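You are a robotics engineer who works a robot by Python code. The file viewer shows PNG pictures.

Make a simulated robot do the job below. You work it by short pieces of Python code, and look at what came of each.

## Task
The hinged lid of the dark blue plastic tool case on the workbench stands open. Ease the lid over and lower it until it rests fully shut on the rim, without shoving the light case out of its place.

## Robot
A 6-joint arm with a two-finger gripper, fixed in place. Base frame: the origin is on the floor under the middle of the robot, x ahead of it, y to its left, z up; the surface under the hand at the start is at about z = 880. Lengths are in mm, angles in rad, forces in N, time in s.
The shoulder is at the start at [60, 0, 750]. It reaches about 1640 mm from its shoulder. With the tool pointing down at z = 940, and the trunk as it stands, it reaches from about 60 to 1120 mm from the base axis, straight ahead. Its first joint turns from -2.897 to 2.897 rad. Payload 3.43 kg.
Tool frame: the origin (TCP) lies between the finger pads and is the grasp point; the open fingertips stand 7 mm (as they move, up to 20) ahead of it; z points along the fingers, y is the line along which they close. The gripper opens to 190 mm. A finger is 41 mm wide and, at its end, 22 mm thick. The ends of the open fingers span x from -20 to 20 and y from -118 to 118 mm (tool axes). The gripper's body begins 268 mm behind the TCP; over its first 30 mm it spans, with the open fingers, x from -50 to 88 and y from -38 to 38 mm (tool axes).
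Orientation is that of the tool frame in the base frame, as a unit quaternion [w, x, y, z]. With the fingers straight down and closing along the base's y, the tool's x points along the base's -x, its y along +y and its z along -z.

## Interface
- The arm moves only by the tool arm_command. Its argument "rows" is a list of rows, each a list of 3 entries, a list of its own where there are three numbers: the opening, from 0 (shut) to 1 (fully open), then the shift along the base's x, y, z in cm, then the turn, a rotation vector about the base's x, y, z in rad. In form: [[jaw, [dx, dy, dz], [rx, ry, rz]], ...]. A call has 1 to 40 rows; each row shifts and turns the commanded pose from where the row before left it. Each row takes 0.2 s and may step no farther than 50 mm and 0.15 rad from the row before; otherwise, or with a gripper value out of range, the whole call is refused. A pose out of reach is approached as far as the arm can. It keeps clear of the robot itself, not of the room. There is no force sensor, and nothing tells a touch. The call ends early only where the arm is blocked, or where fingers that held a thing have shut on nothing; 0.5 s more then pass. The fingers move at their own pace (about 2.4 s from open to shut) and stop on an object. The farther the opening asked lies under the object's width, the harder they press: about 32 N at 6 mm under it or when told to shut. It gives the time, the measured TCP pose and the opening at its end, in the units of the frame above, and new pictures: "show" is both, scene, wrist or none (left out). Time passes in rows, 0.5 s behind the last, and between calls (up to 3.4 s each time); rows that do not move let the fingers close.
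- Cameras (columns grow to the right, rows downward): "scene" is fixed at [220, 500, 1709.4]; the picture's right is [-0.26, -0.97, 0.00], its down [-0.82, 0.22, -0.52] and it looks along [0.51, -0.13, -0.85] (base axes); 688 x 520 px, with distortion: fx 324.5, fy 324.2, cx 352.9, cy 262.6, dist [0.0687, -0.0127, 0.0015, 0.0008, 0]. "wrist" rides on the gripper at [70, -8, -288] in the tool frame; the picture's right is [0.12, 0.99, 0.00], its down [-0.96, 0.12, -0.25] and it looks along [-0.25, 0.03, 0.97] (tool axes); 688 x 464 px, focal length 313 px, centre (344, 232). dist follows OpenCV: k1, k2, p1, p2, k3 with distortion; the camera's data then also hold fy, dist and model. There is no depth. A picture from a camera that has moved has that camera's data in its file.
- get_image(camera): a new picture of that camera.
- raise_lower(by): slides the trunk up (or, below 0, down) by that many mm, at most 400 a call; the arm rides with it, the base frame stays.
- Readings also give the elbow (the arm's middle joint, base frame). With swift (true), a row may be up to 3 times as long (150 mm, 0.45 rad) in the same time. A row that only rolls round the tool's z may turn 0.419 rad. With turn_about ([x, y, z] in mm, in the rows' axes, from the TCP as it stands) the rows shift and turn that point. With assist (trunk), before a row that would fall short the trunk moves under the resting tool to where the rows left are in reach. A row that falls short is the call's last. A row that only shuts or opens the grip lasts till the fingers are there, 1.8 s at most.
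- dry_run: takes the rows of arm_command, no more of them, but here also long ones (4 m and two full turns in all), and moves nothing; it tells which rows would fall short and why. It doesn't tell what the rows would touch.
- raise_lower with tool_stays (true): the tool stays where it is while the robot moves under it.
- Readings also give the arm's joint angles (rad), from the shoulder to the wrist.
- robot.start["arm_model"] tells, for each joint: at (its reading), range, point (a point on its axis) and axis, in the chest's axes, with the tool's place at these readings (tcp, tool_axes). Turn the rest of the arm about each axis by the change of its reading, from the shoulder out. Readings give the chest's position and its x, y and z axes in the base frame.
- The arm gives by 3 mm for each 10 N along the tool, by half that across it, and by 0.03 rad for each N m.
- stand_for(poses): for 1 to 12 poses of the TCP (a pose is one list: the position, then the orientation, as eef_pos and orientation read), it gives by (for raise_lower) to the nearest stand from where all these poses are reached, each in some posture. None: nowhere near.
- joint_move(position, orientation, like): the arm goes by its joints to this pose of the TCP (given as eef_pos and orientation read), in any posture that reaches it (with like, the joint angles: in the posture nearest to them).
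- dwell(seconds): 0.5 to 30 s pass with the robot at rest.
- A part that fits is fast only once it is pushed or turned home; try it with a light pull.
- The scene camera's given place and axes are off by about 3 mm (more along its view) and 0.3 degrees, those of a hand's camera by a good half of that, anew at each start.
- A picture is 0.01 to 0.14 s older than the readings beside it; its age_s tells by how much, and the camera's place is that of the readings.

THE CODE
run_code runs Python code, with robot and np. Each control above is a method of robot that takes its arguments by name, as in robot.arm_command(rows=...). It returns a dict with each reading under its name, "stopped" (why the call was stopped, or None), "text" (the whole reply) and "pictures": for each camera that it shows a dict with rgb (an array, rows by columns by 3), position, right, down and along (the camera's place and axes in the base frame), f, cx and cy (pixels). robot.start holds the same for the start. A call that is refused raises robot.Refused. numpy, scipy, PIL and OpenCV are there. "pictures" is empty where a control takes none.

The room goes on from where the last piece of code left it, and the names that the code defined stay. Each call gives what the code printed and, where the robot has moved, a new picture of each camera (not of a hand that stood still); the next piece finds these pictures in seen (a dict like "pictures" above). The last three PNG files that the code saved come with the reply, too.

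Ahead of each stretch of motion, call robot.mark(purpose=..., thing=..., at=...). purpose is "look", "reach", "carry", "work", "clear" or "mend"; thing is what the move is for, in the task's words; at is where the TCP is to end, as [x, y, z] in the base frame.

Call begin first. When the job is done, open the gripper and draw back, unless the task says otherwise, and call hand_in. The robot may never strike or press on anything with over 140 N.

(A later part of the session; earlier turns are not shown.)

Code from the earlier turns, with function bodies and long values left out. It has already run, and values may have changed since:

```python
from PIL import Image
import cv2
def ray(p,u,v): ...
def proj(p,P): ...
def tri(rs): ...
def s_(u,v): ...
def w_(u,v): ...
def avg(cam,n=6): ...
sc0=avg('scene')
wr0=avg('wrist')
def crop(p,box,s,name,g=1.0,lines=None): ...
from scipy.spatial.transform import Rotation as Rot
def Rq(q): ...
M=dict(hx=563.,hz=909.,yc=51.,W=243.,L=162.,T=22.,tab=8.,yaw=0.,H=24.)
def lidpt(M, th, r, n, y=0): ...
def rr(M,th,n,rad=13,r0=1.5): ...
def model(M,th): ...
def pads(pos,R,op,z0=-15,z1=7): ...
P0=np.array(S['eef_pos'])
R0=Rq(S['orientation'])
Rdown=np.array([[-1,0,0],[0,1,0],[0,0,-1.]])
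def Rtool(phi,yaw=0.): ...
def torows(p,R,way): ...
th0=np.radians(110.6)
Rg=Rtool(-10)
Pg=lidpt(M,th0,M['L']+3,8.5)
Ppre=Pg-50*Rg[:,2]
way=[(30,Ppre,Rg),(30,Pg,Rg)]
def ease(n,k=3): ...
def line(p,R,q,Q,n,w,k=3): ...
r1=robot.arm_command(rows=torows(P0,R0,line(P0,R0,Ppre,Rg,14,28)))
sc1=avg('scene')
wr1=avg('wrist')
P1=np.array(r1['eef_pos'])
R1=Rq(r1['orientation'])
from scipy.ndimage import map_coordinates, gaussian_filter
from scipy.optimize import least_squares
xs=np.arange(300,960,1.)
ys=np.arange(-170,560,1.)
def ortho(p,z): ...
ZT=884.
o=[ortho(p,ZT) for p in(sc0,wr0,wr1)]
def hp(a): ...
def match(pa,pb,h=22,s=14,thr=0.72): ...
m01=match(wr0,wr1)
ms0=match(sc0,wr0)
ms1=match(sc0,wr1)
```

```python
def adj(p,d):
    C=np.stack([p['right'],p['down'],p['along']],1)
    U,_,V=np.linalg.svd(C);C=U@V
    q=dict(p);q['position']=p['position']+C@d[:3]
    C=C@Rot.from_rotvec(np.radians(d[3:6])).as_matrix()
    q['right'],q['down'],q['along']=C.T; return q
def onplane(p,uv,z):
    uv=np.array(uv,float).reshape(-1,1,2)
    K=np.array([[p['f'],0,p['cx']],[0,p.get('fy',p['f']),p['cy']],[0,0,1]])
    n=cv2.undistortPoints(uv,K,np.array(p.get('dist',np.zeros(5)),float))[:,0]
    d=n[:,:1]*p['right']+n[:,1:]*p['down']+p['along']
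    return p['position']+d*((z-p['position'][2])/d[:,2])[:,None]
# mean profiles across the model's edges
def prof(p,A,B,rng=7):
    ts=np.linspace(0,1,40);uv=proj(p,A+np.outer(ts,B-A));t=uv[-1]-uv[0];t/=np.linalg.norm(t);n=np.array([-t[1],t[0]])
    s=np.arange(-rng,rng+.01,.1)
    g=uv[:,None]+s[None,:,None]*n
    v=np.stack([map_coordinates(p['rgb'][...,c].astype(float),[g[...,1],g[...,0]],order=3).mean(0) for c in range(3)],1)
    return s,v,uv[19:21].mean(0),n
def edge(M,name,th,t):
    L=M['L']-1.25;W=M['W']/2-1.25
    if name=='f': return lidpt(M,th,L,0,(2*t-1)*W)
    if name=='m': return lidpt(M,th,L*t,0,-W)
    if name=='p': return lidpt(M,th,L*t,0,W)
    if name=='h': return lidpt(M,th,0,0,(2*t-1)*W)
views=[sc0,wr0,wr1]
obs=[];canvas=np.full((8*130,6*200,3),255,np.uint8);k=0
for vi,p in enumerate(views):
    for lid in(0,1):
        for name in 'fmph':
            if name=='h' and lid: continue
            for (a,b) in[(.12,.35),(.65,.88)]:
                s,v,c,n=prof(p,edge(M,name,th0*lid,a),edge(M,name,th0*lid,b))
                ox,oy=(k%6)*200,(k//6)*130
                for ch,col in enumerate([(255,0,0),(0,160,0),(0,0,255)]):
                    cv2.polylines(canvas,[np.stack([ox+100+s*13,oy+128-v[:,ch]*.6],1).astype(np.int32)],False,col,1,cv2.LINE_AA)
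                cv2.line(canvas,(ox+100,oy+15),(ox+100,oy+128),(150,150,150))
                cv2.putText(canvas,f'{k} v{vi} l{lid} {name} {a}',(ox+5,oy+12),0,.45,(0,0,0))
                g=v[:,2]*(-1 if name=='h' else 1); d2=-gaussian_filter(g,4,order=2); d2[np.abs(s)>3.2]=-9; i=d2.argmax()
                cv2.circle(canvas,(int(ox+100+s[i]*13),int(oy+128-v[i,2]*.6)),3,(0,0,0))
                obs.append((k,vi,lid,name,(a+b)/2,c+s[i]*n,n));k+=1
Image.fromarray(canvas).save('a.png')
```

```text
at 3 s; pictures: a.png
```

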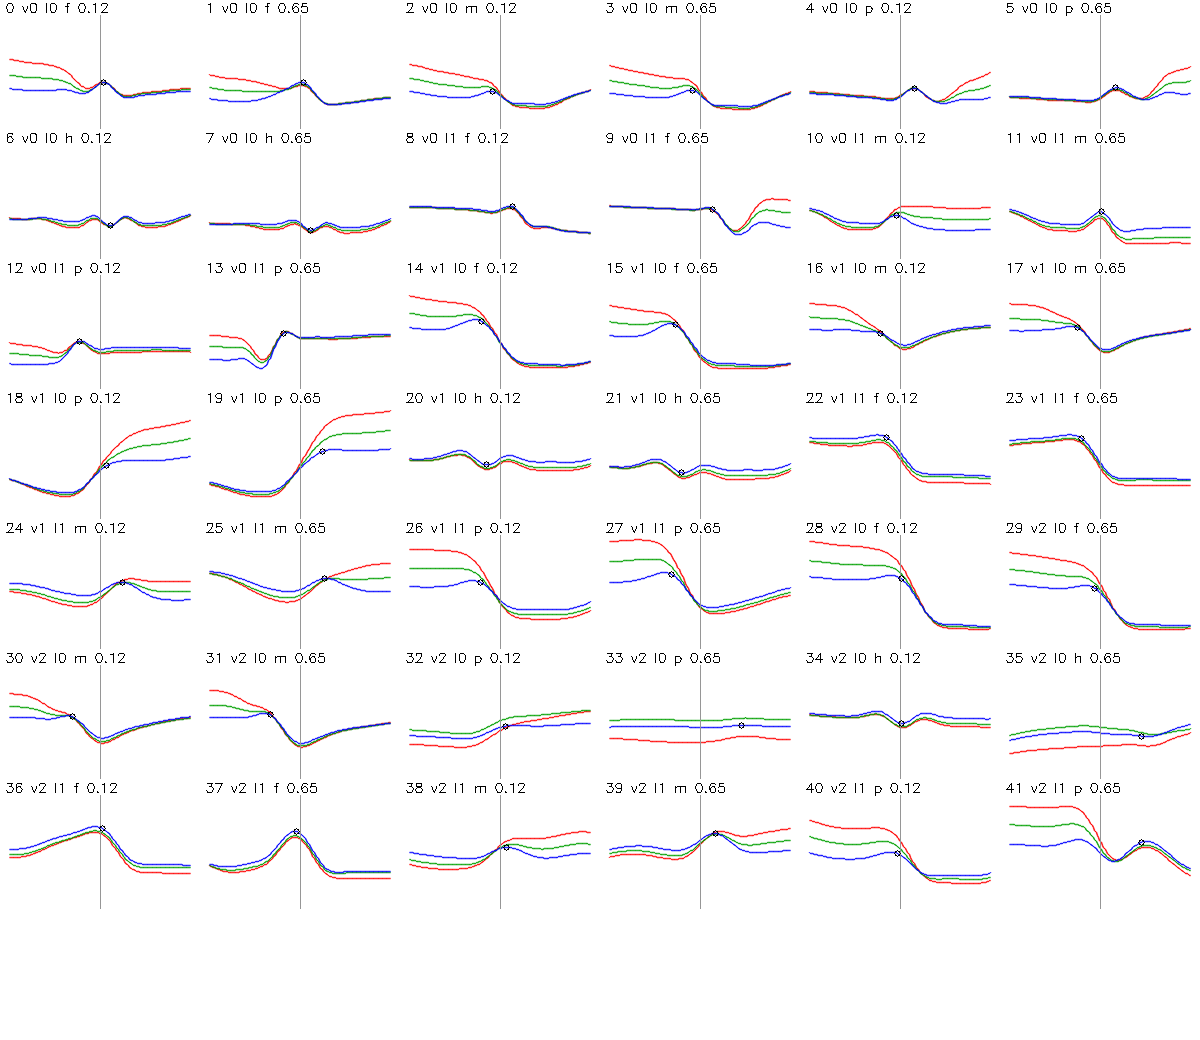

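```python
from scipy.special import ndtr
def ridge(p,M,name,th,a,b,sig):
    A,B=edge(M,name,th,a),edge(M,name,th,b)
    s,v,c,n=prof(p,A,B)
    g=v[:,2]*(-1 if name=='h' else 1); d2=-gaussian_filter(g,4,order=2); d2[np.abs(s)>3.2]=-9; s0=s[d2.argmax()]
    if name!='h':
        dd=(lidpt(M,th,2.5,0,0) if name=='f' else lidpt(M,th,0,0,2.5))-lidpt(M,th,0,0,0)
        wpx=abs((proj(p,(A+B)/2+dd)-proj(p,(A+B)/2))[0]@n)
        m=np.abs(s-s0)<wpx/2+2.3*sig;ss=s[m,None]
        def f(x):
            l=ndtr((ss-x[0]+wpx/2)/sig);r=ndtr((ss-x[0]-wpx/2)/sig)
            return np.r_[(x[1:4]*(1-l)+x[4:7]*(l-r)+x[7:10]*r-v[m]).ravel(),(x[4]-.93*x[6])*.5,(x[5]-.94*x[6])*.5]
        s0=least_squares(f,np.r_[s0,v[m][0],v[m].max(0),v[m][-1]]).x[0]
    return c+s0*n,n,s0
obs2=[]
for (k,vi,lid,name,t,_,_) in obs:
    if k in(32,33,35,41): continue
    uv,n,s0=ridge(views[vi],M,name,th0*lid,t-.115,t+.115,[.6,.95,.95][vi])
    obs2.append((k,vi,lid,name,t,uv,n))
tm=[]
for (a,b,m) in[(1,2,m01),(0,1,ms0),(0,2,ms1)]:
    m=[q for q in m if (q[2][1]<225 or q[2][0]<410 or 720<q[2][0]<745) and q[4]>.9 and not(q[2][0]>760 and q[2][1]>90)]
    tm.append((a,b,np.array([q[0] for q in m]),np.array([q[1] for q in m])))
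def unpack(x):
    V=[adj(sc0,x[:6])]+[adj(adj(p,x[6:12]),np.r_[0,0,0,x[20+3*i:23+3*i]]) for i,p in enumerate(views[1:])]
    m=dict(M);m.update(hx=x[13],hz=x[14],yc=x[15],W=x[16],L=x[17],yaw=np.radians(x[18]),H=x[14]-x[12])
    return V,m,x[12],np.radians(x[19])
def res(x,v=False):
    V,m,zt,th=unpack(x)
    rt=np.concatenate([(onplane(V[a],ua,zt)-onplane(V[b],ub,zt))[:,:2].ravel() for a,b,ua,ub in tm])
    re=[]
    for k,vi,lid,name,t,uv,n in obs2:
        q=proj(V[vi],[edge(m,name,th*lid,t-.1),edge(m,name,th*lid,t+.1)]);d=q[1]-q[0];d/=np.linalg.norm(d)
        re.append((uv-q[0])@[-d[1],d[0]])
    re=np.array(re)
    if v: print('table rms',rt.std().round(2),'edges',re.round(1))
    return np.r_[rt/.5,re/.3,x[:6]/[3,3,5,.3,.3,.3],x[6:12]/[1.7,1.7,3,.17,.17,.17],x[20:]/.04]
x0=np.r_[np.zeros(12),884,563,909,51,243,163,0,110.6,np.zeros(6)]
sol=least_squares(res,x0,loss='soft_l1',diff_step=None,x_scale='jac');res(sol.x,True)
sd=np.sqrt(np.diag(np.linalg.inv(sol.jac.T@sol.jac)))
np.set_printoptions(suppress=True,linewidth=150)
print(sol.x.round(2));print(sd.round(2))
V,M2,zt,th1=unpack(sol.x)
V[0]['rgb']=sc1['rgb']
crop(V[0],(425,170,560,350),6,'a.png',0.6,model(M2,np.degrees(th1))+pads(P1,R1,r1['opening'],-20,20))
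crop(V[2],(290,170,410,280),8,'b.png',0.8,model(M2,np.degrees(th1))+pads(P1,R1,r1['opening'],-20,20))
crop(V[1],(305,90,505,180),6,'c.png',0.8,model(M2,np.degrees(th1)))
```

```text
table rms 0.17 edges [-0.  -0.1 -0.1 -0.1  0.1  0.   0.1  0.   0.1  0.1 -0.2  0.2 -0.3  0.
  0.3 -0.2 -0.2  0.  -0.5 -0.  -0.2 -0.4 -0.1  1.1 -0.2 -0.2  0.2 -0.6
  0.3 -0.  -0.  -0.  -0.4 -1.1 71.9 -0.5  0.4  0.1]
[ -3.45   6.69  -3.53  -0.07   0.12  -0.24   1.32   0.64   0.44   0.02  -0.12   0.04 877.52 561.21 902.08  51.09 249.63 165.32   0.06 110.83  -0.
  -0.01  -0.04   0.01   0.01   0.04]
[1.78 2.03 2.61 0.05 0.09 0.13 0.55 0.97 2.47 0.05 0.06 0.15 2.95 0.61 2.95 0.5  0.68 0.59 0.18 0.24 0.04 0.04 0.05 0.04 0.04 0.05]
at 3 s; pictures: a.png, b.png, c.png
```

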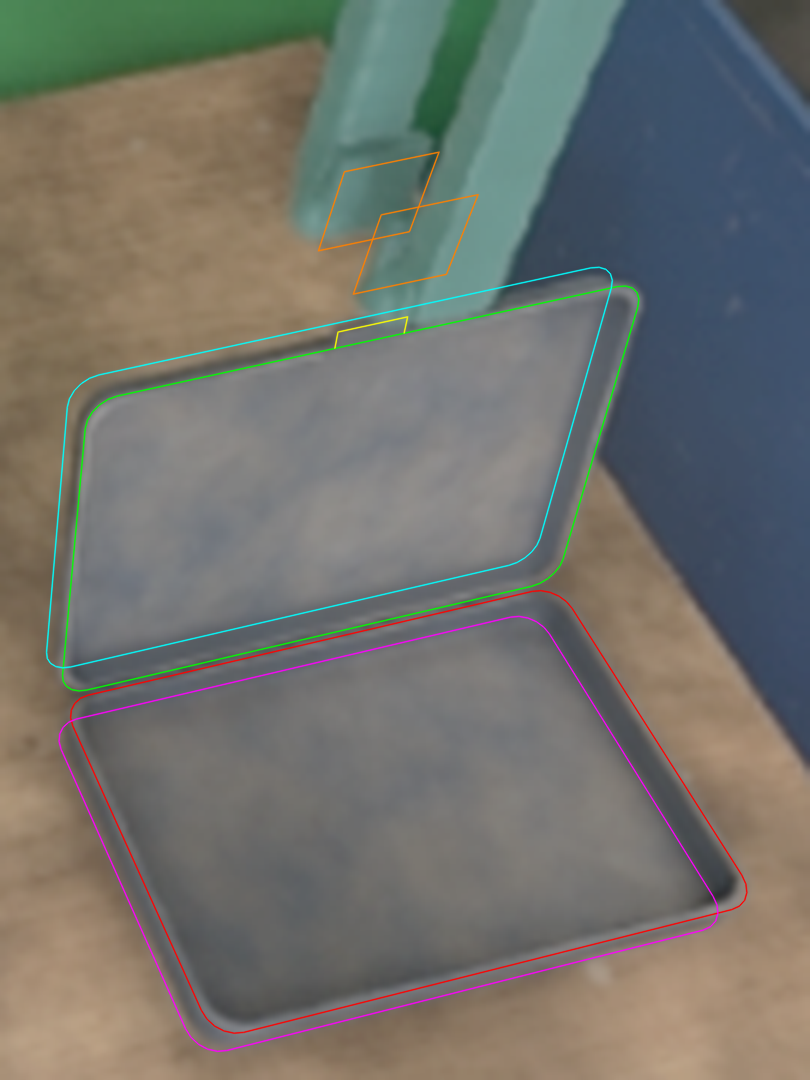

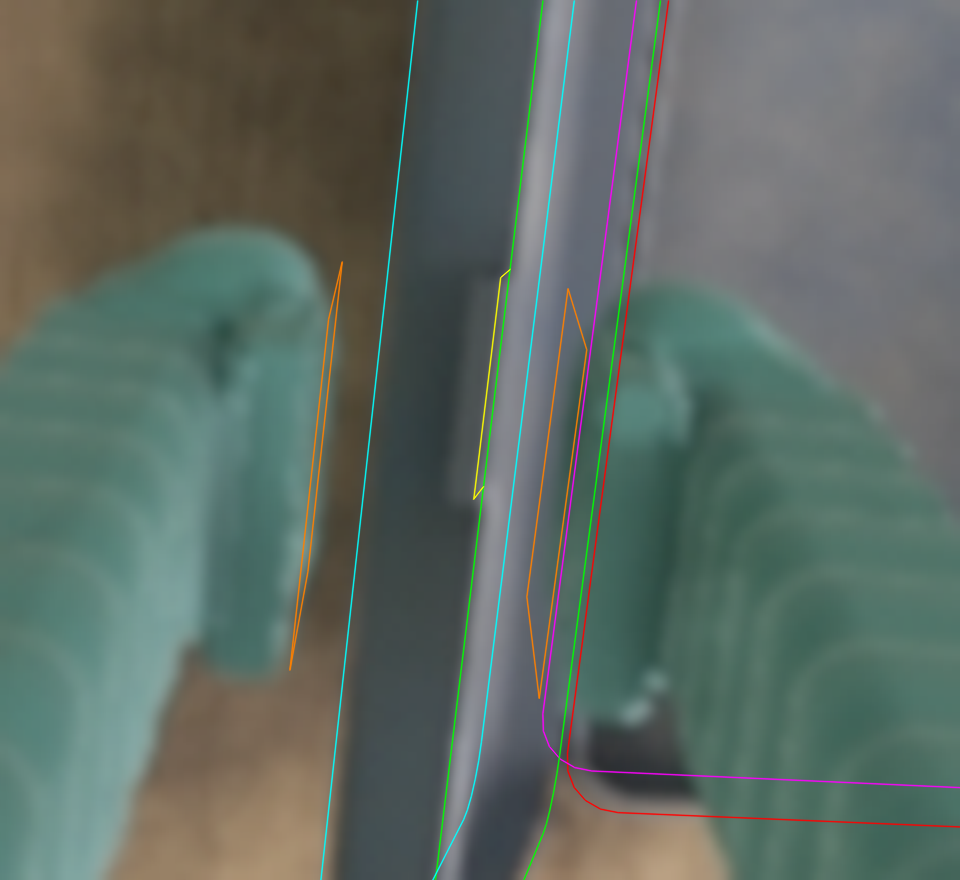

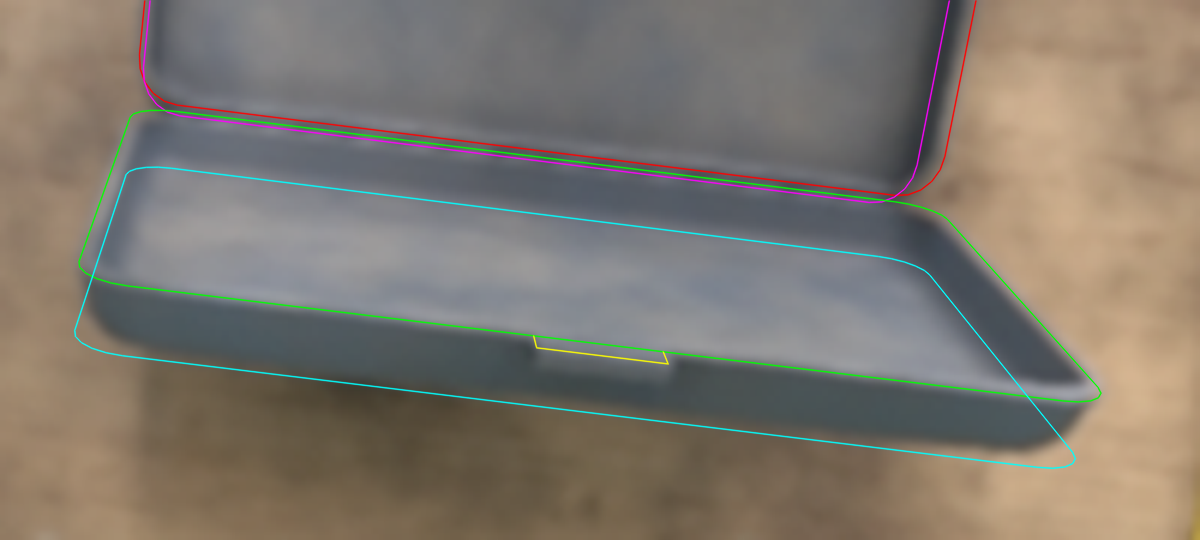

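```python
from scipy.interpolate import PchipInterpolator as PI
M2.update(T=15.,tab=8.5)
Mw=dict(M2);Mw.update(hz=903.,yaw=0.)
phi_=PI([0,15,30,50,70,90,110],[45,42,37,27,15,2,-10])
zc_=PI([0,15,30,50,80,110],[12,6,2,-2,-6,-6])
def pose(M,th,w,zc=None,phi=None):
    R=Rtool(float(phi_(th)) if phi is None else phi,M['yaw'])
    A=lidpt(M,np.radians(th),M['L']+M['tab'],0)
    return (w,A-(float(zc_(th)) if zc is None else zc)*R[:,2]-w/2*R[:,1],R)
_,Pe,Re=pose(Mw,108,28,phi=-10)
way=line(Ppre,Rg,Pe,Re,6,28,2)
ths=[107.5,105,102,98.5,95,92,89,86.5,84,81.5,79,76.5,74,71,67.5,64,60,56,52,48,44,40,36.5,33.5,31.5,30]
for t in ths: way.append(pose(Mw,t,20 if t>65 else 24 if t>45 else 28))
for w,p,R in way[::3]: print(w,p.round(1))
rows=torows(Ppre,Rg,way)
print(robot.dry_run(rows=rows+torows(way[-1][1],way[-1][2],[pose(Mw,15,32),pose(Mw,0,32)]))['text'])
robot.mark(purpose='reach',thing='lid of the tool case',at=Pe.round(1).tolist())
r2=robot.arm_command(rows=rows[:6],show='wrist'); print(r2['text'],Pe)
if r2['stopped'] is None and np.linalg.norm(np.array(r2['eef_pos'])-Pe)<3:
    robot.mark(purpose='work',thing='lid of the tool case',at=way[-1][1].round(1).tolist())
    r3=robot.arm_command(rows=rows[6:]); print(r3['text'],way[-1][1])
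    cur=way[-1]
    sc3=avg('scene'); wr3=avg('wrist')
    P3=np.array(r3['eef_pos']);R3=Rq(r3['orientation'])
    crop(adj(sc3,sol.x[:6]),(425,240,590,380),6,'a.png',0.6,model(M2,30)+pads(P3,R3,r3['opening'],-20,20))
    crop(adj(wr3,sol.x[6:12]),(200,80,480,380),4,'b.png',0.8,model(M2,30)+pads(P3,R3,r3['opening'],-20,20))
```

```text
28 [ 637.    51.  1105.6]
28 [ 630.8   51.1 1075.2]
20 [ 622.5   51.1 1061.4]
20 [ 596.6   51.1 1068.4]
20 [ 568.4   51.1 1071.3]
20 [ 546.2   51.1 1070.3]
20 [ 524.3   51.1 1066.6]
24 [ 497.8   51.1 1058.9]
24 [ 466.    51.1 1043.1]
28 [ 440.    51.1 1022.1]
28 [ 423.3   51.1 1003.5]
would fall short: row 34 (row 34: joint 3 at its end (1 is at the shoulder); short by 6.0 mm and 0.017 rad; the last pose is in reach with the trunk moved by -50.0 mm; with assist the robot looks for a place from which the rows are in reach)
time_s: 4.9
eef_pos: [627.2, 51.7, 1060.4]
orientation: [-0.062, -0.703, 0.706, 0.062]
opening: 28.1
joint angles: [-0.08, 0.113, 0.0, 1.51, 0.014, 1.695, -1.485]
elbow: [185.3, 10.6, 1448.9]
joints allow a turn about the tool's z of: [4.363, -1.396]
trunk travel left (down, up): [-125.0, 115.0]
chest position: [0.0, -0.0, 751.0]
chest axes: [[1.0, 0.0, -0.0001], [0.0, 1.0, -0.0001], [0.0001, 0.0001, 1.0]] [ 627.67315767   51.08604326 1059.97644205]
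time_s: 10.6
eef_pos: [421.2, 51.5, 1000.0]
orientation: [0.227, -0.67, 0.671, -0.224]
opening: 28.7
joint angles: [-0.428, -0.653, 0.0, 2.339, -0.328, 0.88, -1.004]
elbow: [-297.5, -163.3, 1341.2]
joints allow a turn about the tool's z of: [4.014, -1.92]
trunk travel left (down, up): [-125.0, 115.0]
chest position: [-0.2, 0.1, 751.0]
chest axes: [[1.0, -0.0001, 0.0001], [0.0001, 1.0, -0.0002], [-0.0001, 0.0002, 1.0]] [420.65454028  51.08604326 999.93463675]
at 11 s; pictures: scene, wrist, a.png, b.png
```

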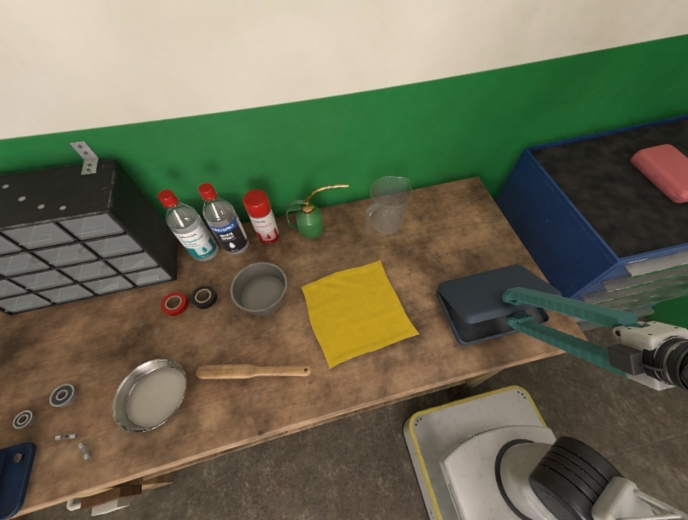

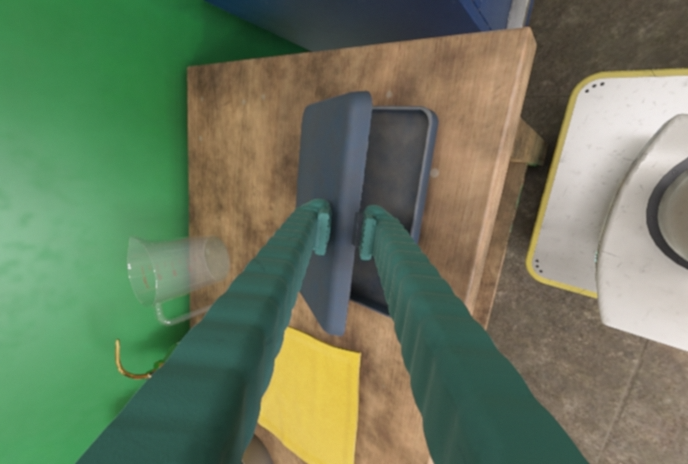

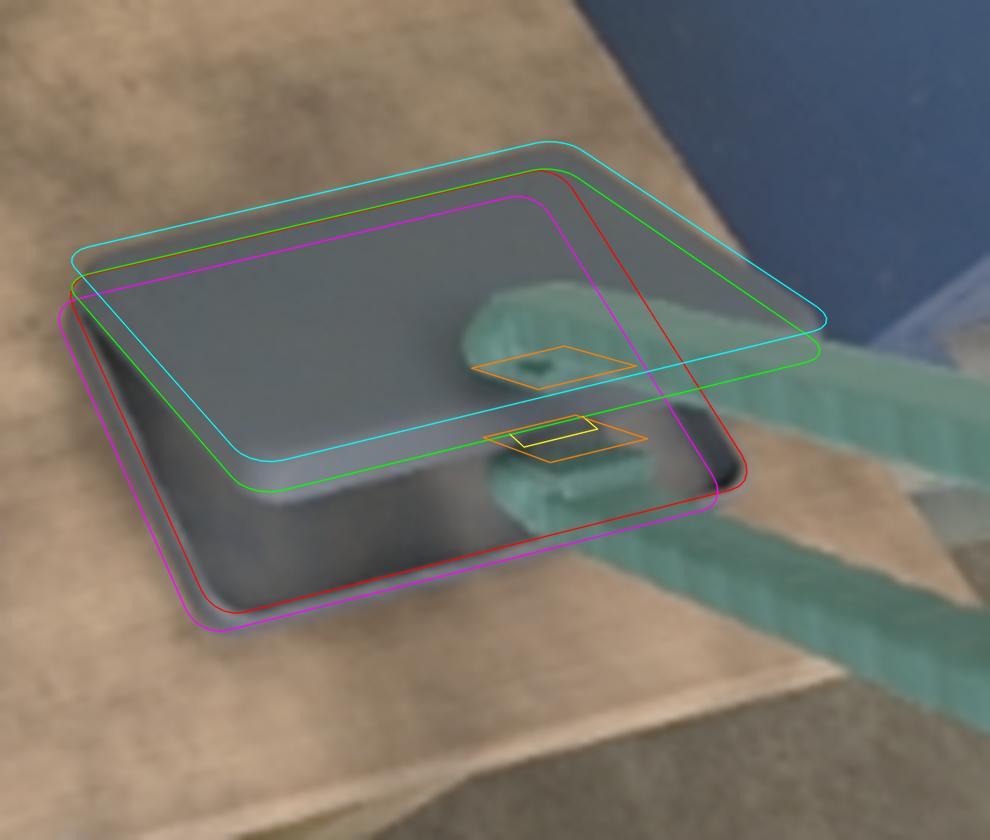

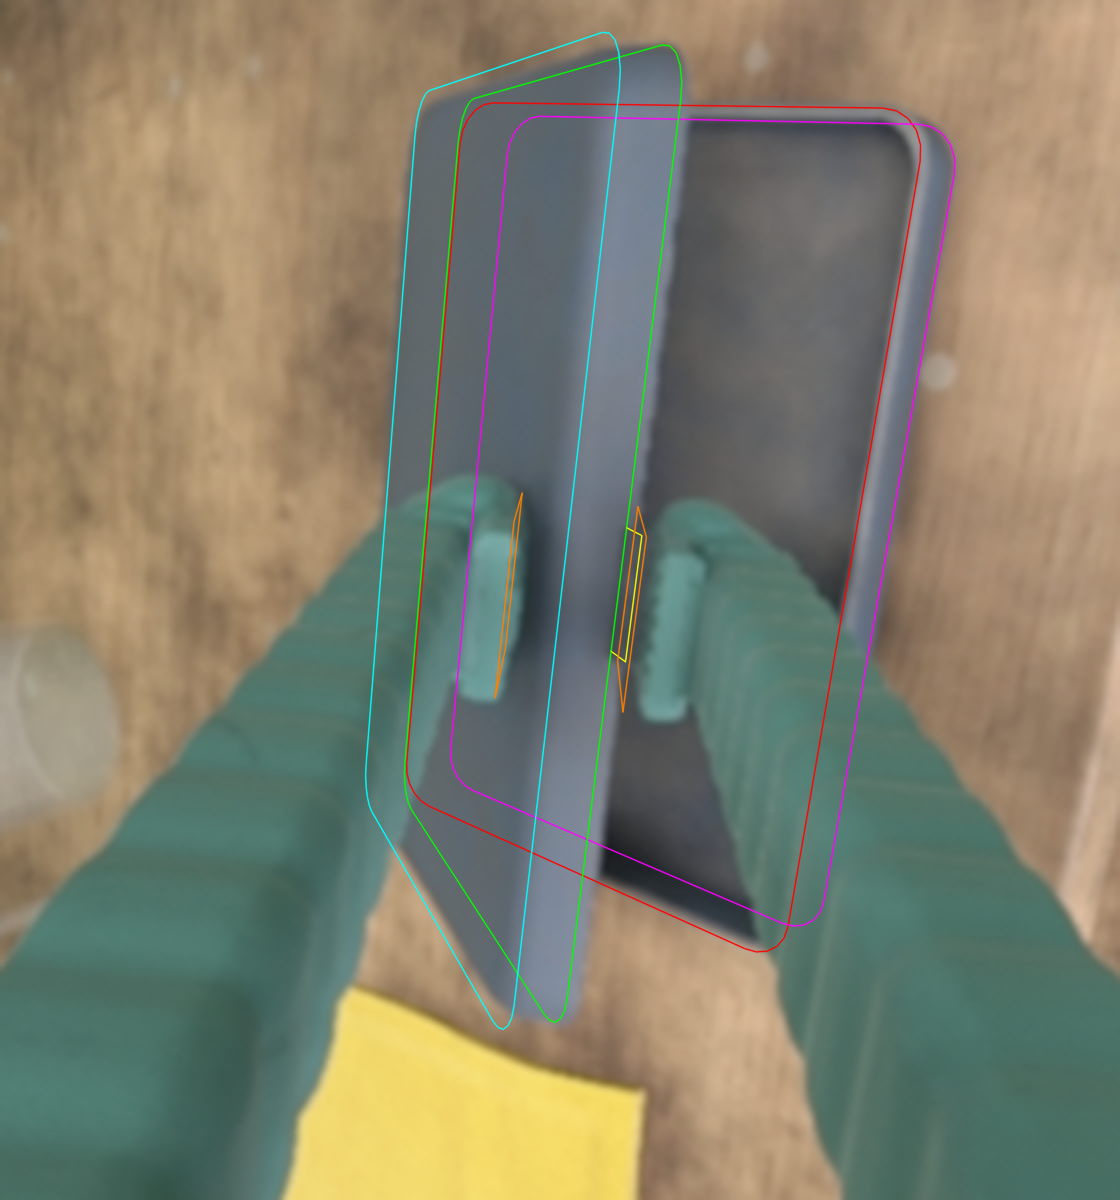

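```python
ZT=879.
def good(m): return [q for q in m if (q[2][1]<225 or q[2][0]<410 or 720<q[2][0]<745) and q[4]>.88 and not(q[2][0]>760 and q[2][1]>90) and not(380<q[2][0]<680 and -85<q[2][1]<200)]
views=[sc0,wr0,wr1,wr3]
tm=[]
for a,b in[(1,2),(0,1),(0,2),(0,3),(1,3),(2,3)]:
    m=good(match(views[a],views[b]));print(a,b,len(m))
    tm.append((a,b,np.array([q[0] for q in m]),np.array([q[1] for q in m])))
obs2=[o for o in obs2 if o[0] not in(37,36,23)]
w3=adj(wr3,sol.x[6:12])
for name,a,b in[('f',.08,.25),('f',.25,.42),('m',.55,.88),('p',.6,.85)]:
    uv,n,s0=ridge(w3,M2,name,0,a,b,.95);print(name,s0)
    obs2.append((100,3,0,name,(a+b)/2,uv,n))
sol2=least_squares(res,np.r_[sol.x,0,0,0],loss='soft_l1',x_scale='jac');res(sol2.x,True)
sd=np.sqrt(np.diag(np.linalg.inv(sol2.jac.T@sol2.jac)))
print(sol2.x.round(2));print(sd.round(2))
V,M3,zt,_=unpack(sol2.x);M3.update(T=15.,tab=8.5)
V[0]['rgb']=sc3['rgb']
def fing(pos,R,op,z1=20):
    out=[]
    for s in(-1,1):
        for x in(-20,20):
            out.append(([pos+R@np.array([x,s*(op/2+y),z]) for y,z in[(0,-20),(0,z1),(22,z1),(22,-20)]],(255,128,0) if x<0 else (120,60,0)))
    return out
crop(V[0],(490,275,550,345),16,'a.png',0.6,model(M3,29)+fing(P3,R3,r3['opening']))
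crop(V[0],(490,275,550,345),16,'b.png',0.6)
crop(V[3],(290,170,450,290),7,'c.png',0.7,model(M3,29)+fing(P3,R3,r3['opening']))
```

```text
1 2 113
0 1 113
0 2 62
0 3 77
1 3 128
2 3 109
f -2.21031450844963
f -2.4692666997767914
m 0.3605807710080901
p -0.4173835895167962
table rms 0.2 edges [ 0.4  0.3 -0.3 -0.3 -0.2 -0.2  0.3  0.2  0.2  0.2 -0.2  0.2 -0.2  0.1  0.6  0.2 -0.2  0.1 -0.4  0.1 -0.3 -0.5  0.1 -0.2 -0.2  0.2 -0.3  0.4  0.1
  0.1  0.1 -0.7 -0.4  0.2 -0.  -1.7 -2.  -0.1  0.2]
[ -6.98   4.    -8.17  -0.06   0.18  -0.02   0.41   1.66  -3.32  -0.02  -0.14   0.25 878.79 562.34 902.25  51.85 250.99 166.99  -0.15 110.5   -0.05
   0.03  -0.01   0.03  -0.02   0.08   0.01  -0.01  -0.03]
[1.02 0.87 1.91 0.03 0.05 0.07 0.29 0.4  1.02 0.06 0.04 0.08 0.44 0.54 0.74 0.41 0.53 0.59 0.11 0.25 0.05 0.04 0.03 0.03 0.04 0.04 0.03 0.03 0.03]
at 11 s; pictures: a.png, b.png, c.png
```

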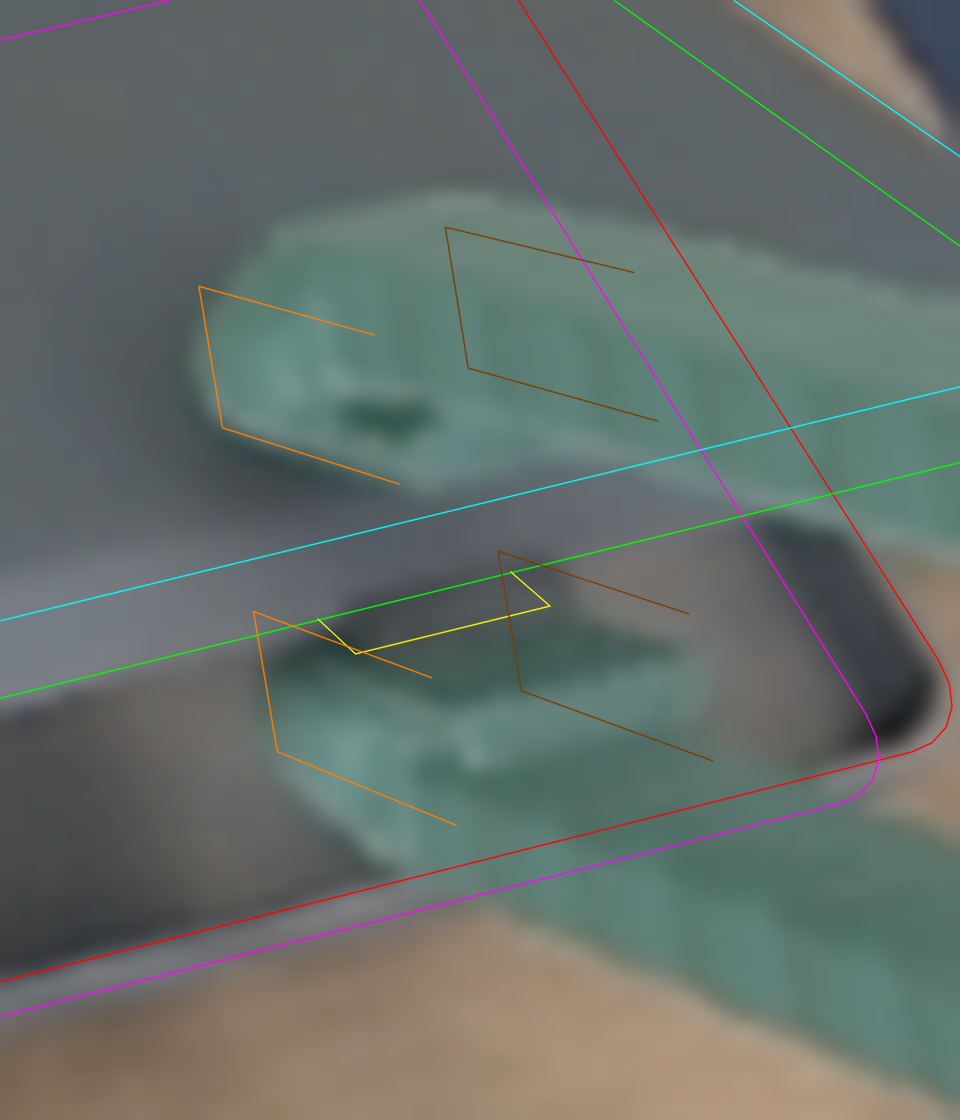

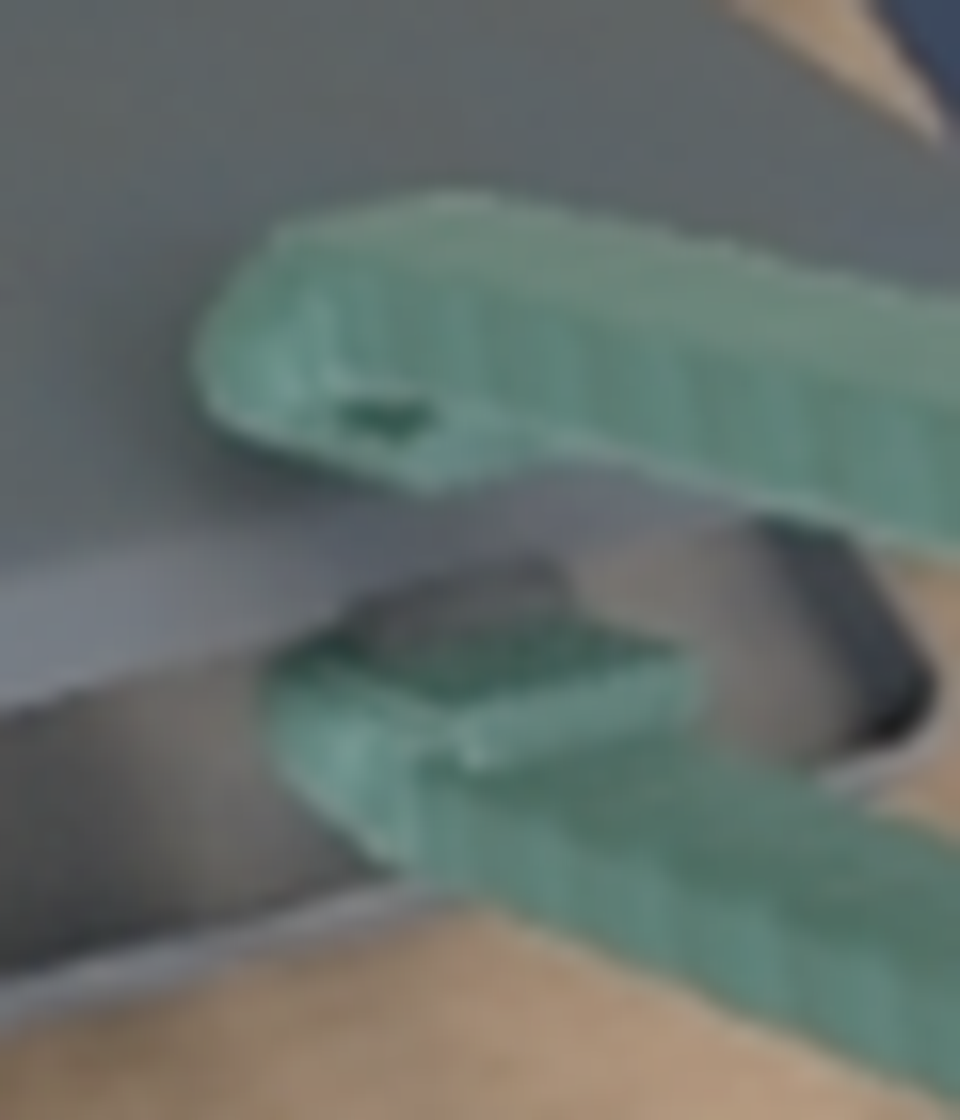

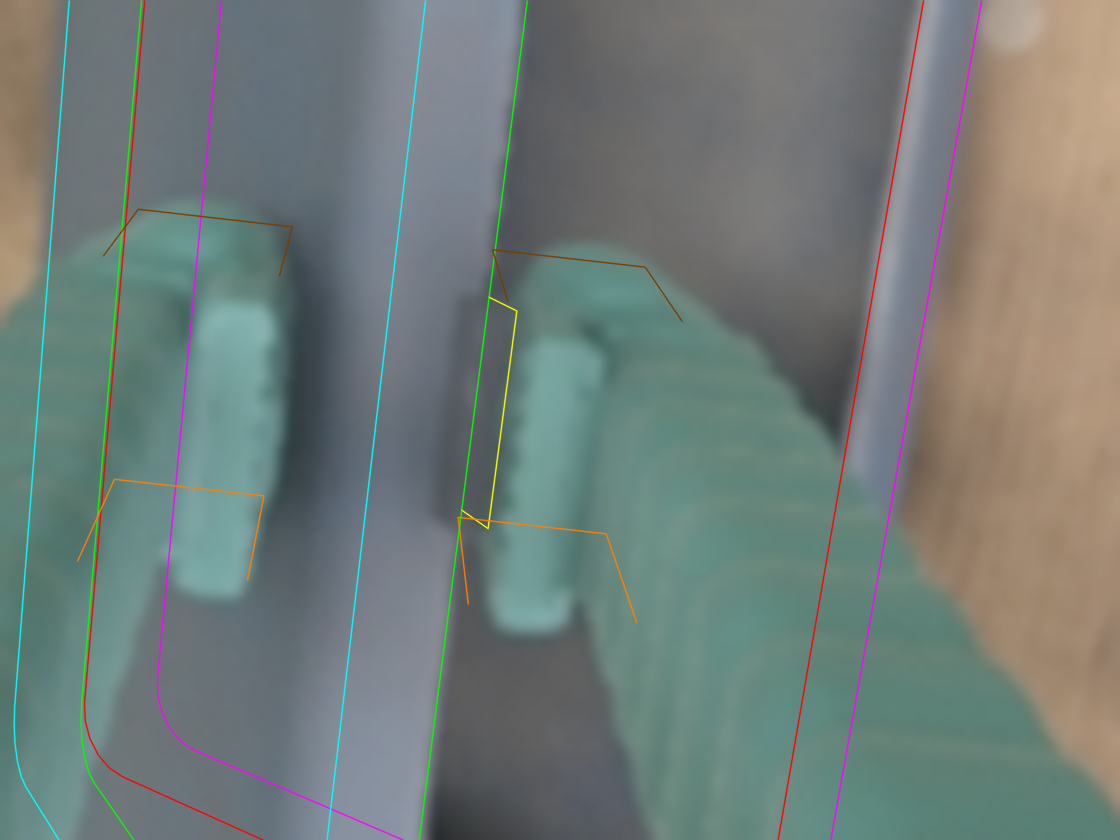

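```python
a0=adj(sc0,sol2.x[:6]);a3=adj(sc3,sol2.x[:6])
for name,a,b in[('f',.7,.9),('f',.55,.7),('p',.5,.85),('m',.75,.9)]:
    print(name,[round(ridge(p,M3,name,0,a,b,.6)[2],2) for p in(a0,a3)])
ims=[]
for p,box,s in[(a0,(490,320,520,342),20),(a3,(490,320,520,342),20),(V[1],(388,2,428,31),15),(a0,(472,213,502,235),20)]:
    crop(p,box,s,'t.png',0.7);ims.append(np.array(Image.open('t.png'))[:435,:600])
import os;os.remove('t.png')
Image.fromarray(np.vstack([np.hstack(ims[:2]),np.hstack(ims[2:])])).save('a.png')
crop(V[3],(390,95,450,250),8,'b.png',0.8)
for ph in(38,40,42):
    print(ph,robot.dry_run(rows=torows(cur[1],cur[2],[pose(Mw,15,32,phi=ph),pose(Mw,0,32,phi=ph),pose(Mw,0,32,zc=24,phi=ph)]))['text'])
```

```text
f [np.float64(0.27), np.float64(-1.5)]
f [np.float64(0.22), np.float64(-1.39)]
p [np.float64(-0.16), np.float64(-0.17)]
m [np.float64(-0.36), np.float64(-0.16)]
38 every row is in reach
40 every row is in reach
42 every row is in reach
at 11 s; pictures: scene, wrist, a.png, b.png
```

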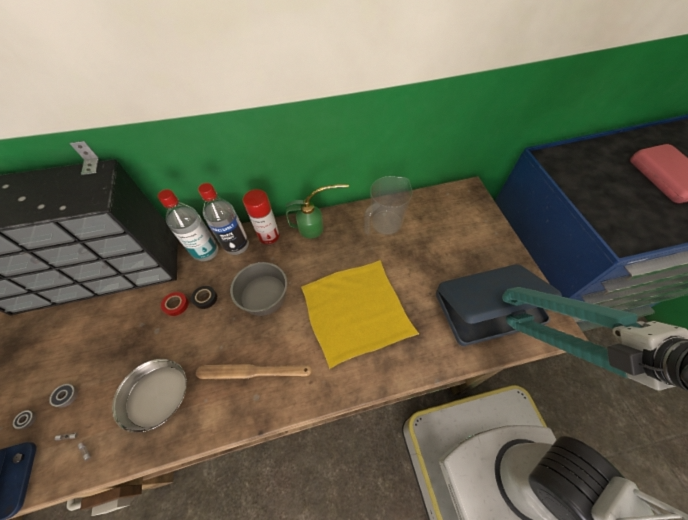

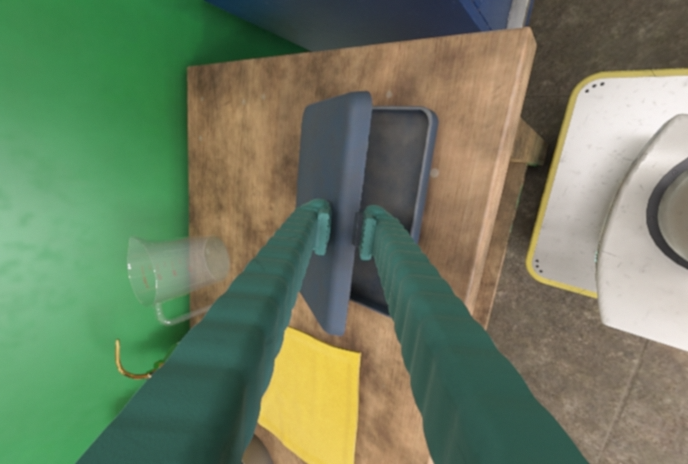

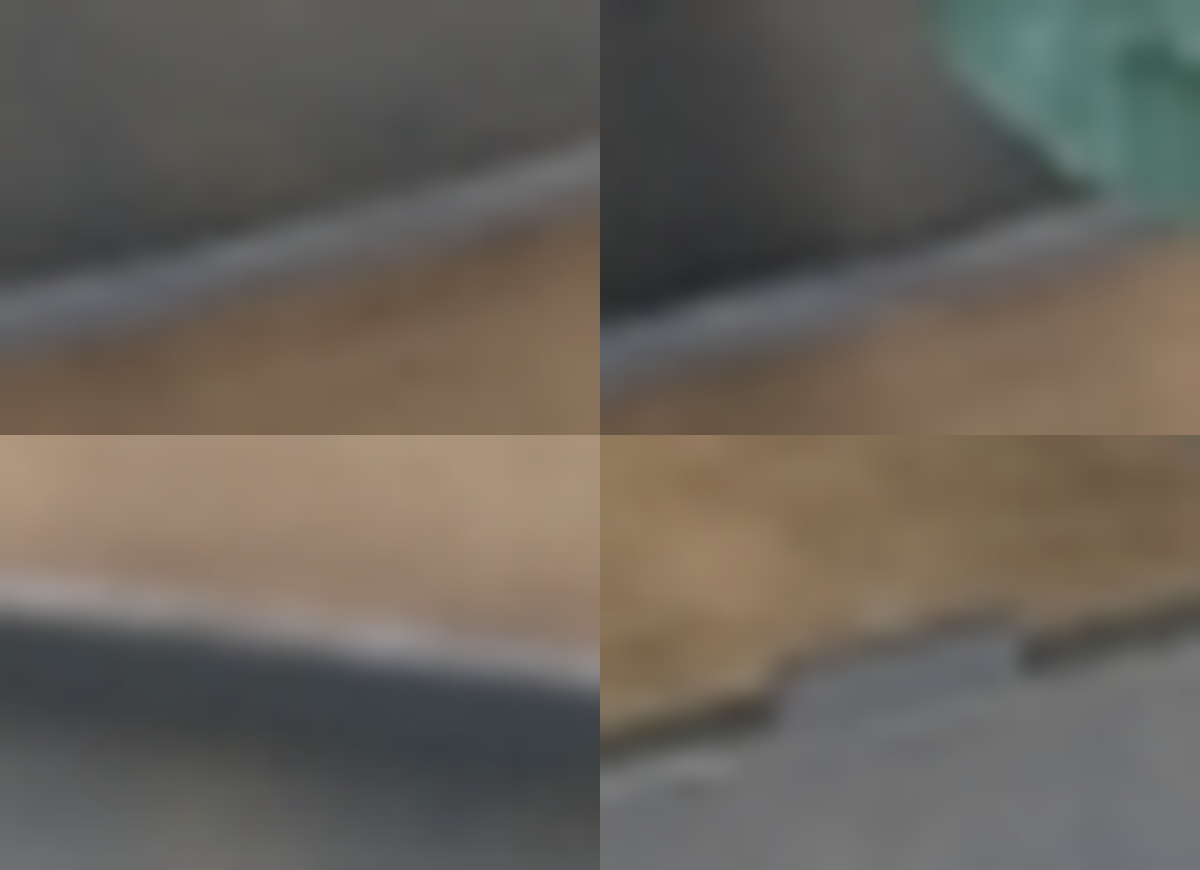

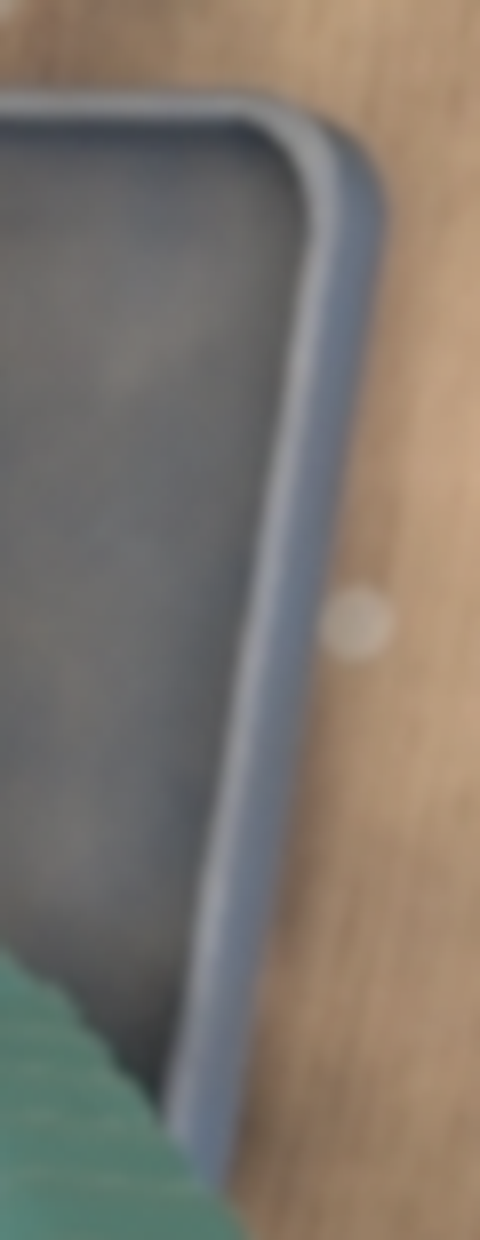

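```python
o3=[o for o in obs2 if o[0]==100];obs2=[o for o in obs2 if o[0]!=100]
sol2=least_squares(res,sol2.x,loss='soft_l1',x_scale='jac');res(sol2.x,True);print(sol2.x.round(2))
V,M3,zt,tho=unpack(sol2.x);M3.update(T=15.,tab=8.5)
a0=adj(sc0,sol2.x[:6]);a3=adj(sc3,sol2.x[:6])
def locate(items,M):
    ob=[(p,name,(a+b)/2,ridge(p,M,name,0,a,b,sg)[0]) for p,name,a,b,sg in items]
    def mk(x): m=dict(M3);m.update(hx=M3['hx']+x[0],yc=M3['yc']+x[1],yaw=M3['yaw']+np.radians(x[2]),hz=M3['hz']+x[3]);return m
    def f(x):
        m=mk(x);r=[]
        for p,name,t,uv in ob:
            q=proj(p,[edge(m,name,0,t-.1),edge(m,name,0,t+.1)]);d=q[1]-q[0];d/=np.linalg.norm(d);r.append((uv-q[0])@[-d[1],d[0]])
        return np.r_[r,x[3]*.3]
    s=least_squares(f,np.zeros(4));print('shift',s.x.round(2),s.fun.round(2));return mk(s.x)
Mg=dict(M3);Mg['hx']-=4
M4=locate([(a3,'f',.7,.9,.6),(a3,'f',.55,.7,.6),(a3,'p',.5,.85,.6),(a3,'m',.75,.9,.6),(V[3],'f',.08,.25,.95),(V[3],'f',.25,.42,.95),(V[3],'m',.55,.88,.95),(V[3],'p',.6,.85,.95)],Mg)
def step(p,A,B,mode):
    s,v,c,n=prof(p,A,B,10)
    g=(v[:,0]-v[:,2]) if mode=='c' else v[:,2]
    d=np.abs(gaussian_filter(g,4,order=1));i=d.argmax()
    return c+s[i]*n
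def inlid(p,uv,M,th):
    o,d=ray(p,*uv);O=lidpt(M,th,0,0);er=lidpt(M,th,1,0)-O;en=lidpt(M,th,0,1)-O
    return np.array([(o-O)@er,(o-O)@en]),np.array([d@er,d@en])/np.hypot(d@er,d@en)
t3=np.radians(29)
for p,ya,yb in[(V[3],-100,-40),(V[3],30,50),(a3,40,100)]:
    o,d=inlid(p,step(p,lidpt(M4,t3,M4['L'],0,ya),lidpt(M4,t3,M4['L'],0,yb),'b'),M4,t3)
    n=o[1]+d[1]*(M4['L']-o[0])/d[0];print('angle',29+np.degrees(n/M4['L']))
w2=adj(r2['pictures']['wrist'],sol2.x[6:12])
for nm,p,m,th,r,ya,yb in[('sc0',a0,M3,tho,M3['L'],30,100),('wr0',V[1],M3,tho,M3['L'],-100,100),('wr1',V[2],M3,tho,M3['L'],-100,-30),('wr2',w2,M3,tho,M3['L'],-105,-45),('wr3',V[3],M4,t3,1.5,-100,-20),('sc3',a3,M4,t3,1.5,-90,90)]:
    o,d=inlid(p,step(p,lidpt(m,th,r,16,ya),lidpt(m,th,r,16,yb),'c'),m,th)
    print(nm,'psi',np.degrees(np.arctan2(-d[1],-d[0])).round(1),'Teq',(o[1]+d[1]*(r-o[0])/d[0]).round(1))
crop(w2,(260,80,520,340),4,'a.png',0.7,model(M3,np.degrees(tho)))
crop(V[3],(280,80,450,340),4,'b.png',0.8,model(M4,30))
```

```text
table rms 0.2 edges [-0.1 -0.1 -0.1 -0.1  0.1  0.   0.1  0.   0.2  0.2 -0.2  0.2 -0.3 -0.   0.3 -0.1 -0.3  0.  -0.4  0.  -0.3 -0.5  0.1 -0.1 -0.1  0.3 -0.3  0.2 -0.
  0.   0.1 -0.6 -0.4  0.3  0.2]
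[ -7.08   3.82  -8.24  -0.06   0.19  -0.02   0.42   1.68  -3.4   -0.02  -0.15   0.26 878.8  562.44 903.3   51.85 250.64 166.21  -0.11 110.57  -0.05
   0.03  -0.     0.03  -0.02   0.08   0.01  -0.01  -0.03]
shift [-4.09  1.    0.5   0.01] [ 0.04 -0.06  0.07  0.02  0.01  0.   -0.05  0.02  0.  ]
angle 29.932979336724124
angle 29.941143822858738
angle 30.002331075632846
sc0 psi -52.9 Teq 10.5
wr0 psi -20.3 Teq 15.4
wr1 psi -10.5 Teq 17.1
wr2 psi -11.0 Teq 16.6
wr3 psi 15.9 Teq 19.2
sc3 psi 37.4 Teq 16.0
at 11 s; pictures: a.png, b.png
```

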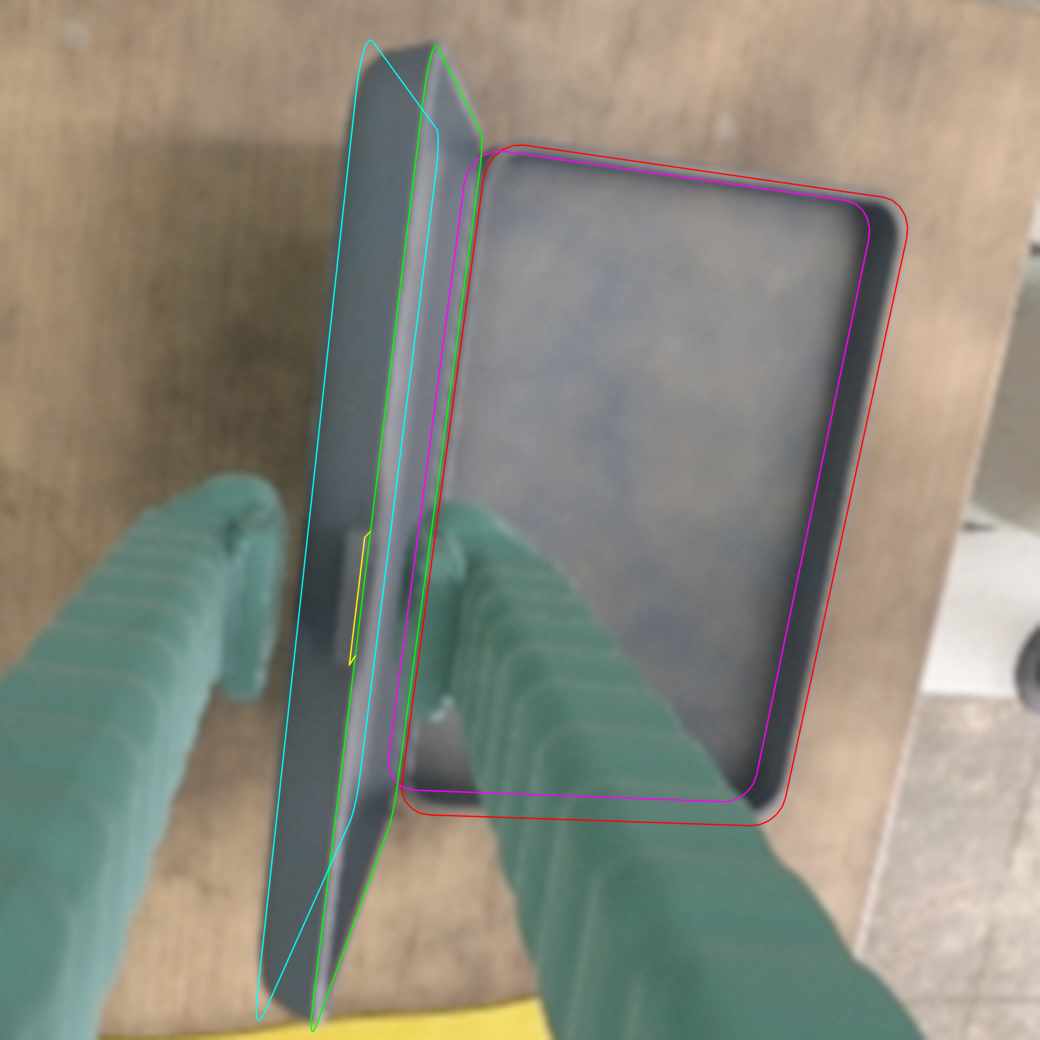

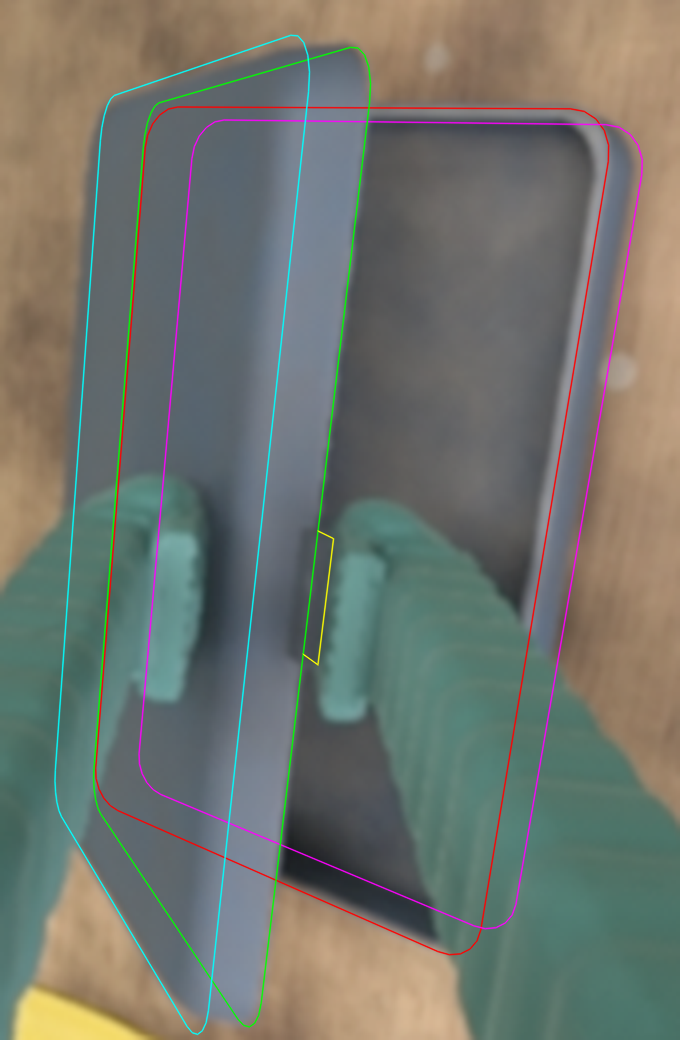

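```python
M4['T']=19.5
L=M3['L']
for ya,yb in[(-10,10),(25,45),(-45,-25)]:
    rs=np.arange(L-6,L+20,1.5)
    vals=[]
    for r in rs:
        uv=proj(a0,[lidpt(M3,tho,r,0,y) for y in np.linspace(ya,yb,15)])
        vals.append(map_coordinates(a0['rgb'][...,2].astype(float),[uv[:,1],uv[:,0]],order=3).mean())
    print(np.round(vals).astype(int))
print((rs-L).round(1))
for tb in(8.5,10):
    print('tab in tool',R3.T@(lidpt(M4,np.radians(29.95),L+tb,0)-P3))
print('front wall x',lidpt(M4,0,L,0))
print(cur[1],P3,Rot.from_matrix(R3@cur[2].T).as_rotvec())
```

```text
[78 79 80 81 78 76 75 75 75 70 62 55 54 58 61 62 60 58]
[77 79 84 86 77 60 44 36 39 48 57 61 58 55 53 52 51 52]
[81 82 82 80 71 59 47 40 41 48 55 57 55 52 50 48 48 48]
[-6.  -4.5 -3.  -1.5  0.   1.5  3.   4.5  6.   7.5  9.  10.5 12.  13.5 15.  16.5 18.  19.5]
tab in tool [-0.28425179 17.05489351 -1.05466857]
tab in tool [-0.27885479 17.63787961 -2.43673155]
front wall x [392.14354755  51.7264295  903.31235901]
[420.65454028  51.08604326 999.93463675] [ 421.2   51.5 1000. ] [ 0.00447025 -0.00309359  0.00000508]
at 11 s; pictures: none, as the robot has not moved
```

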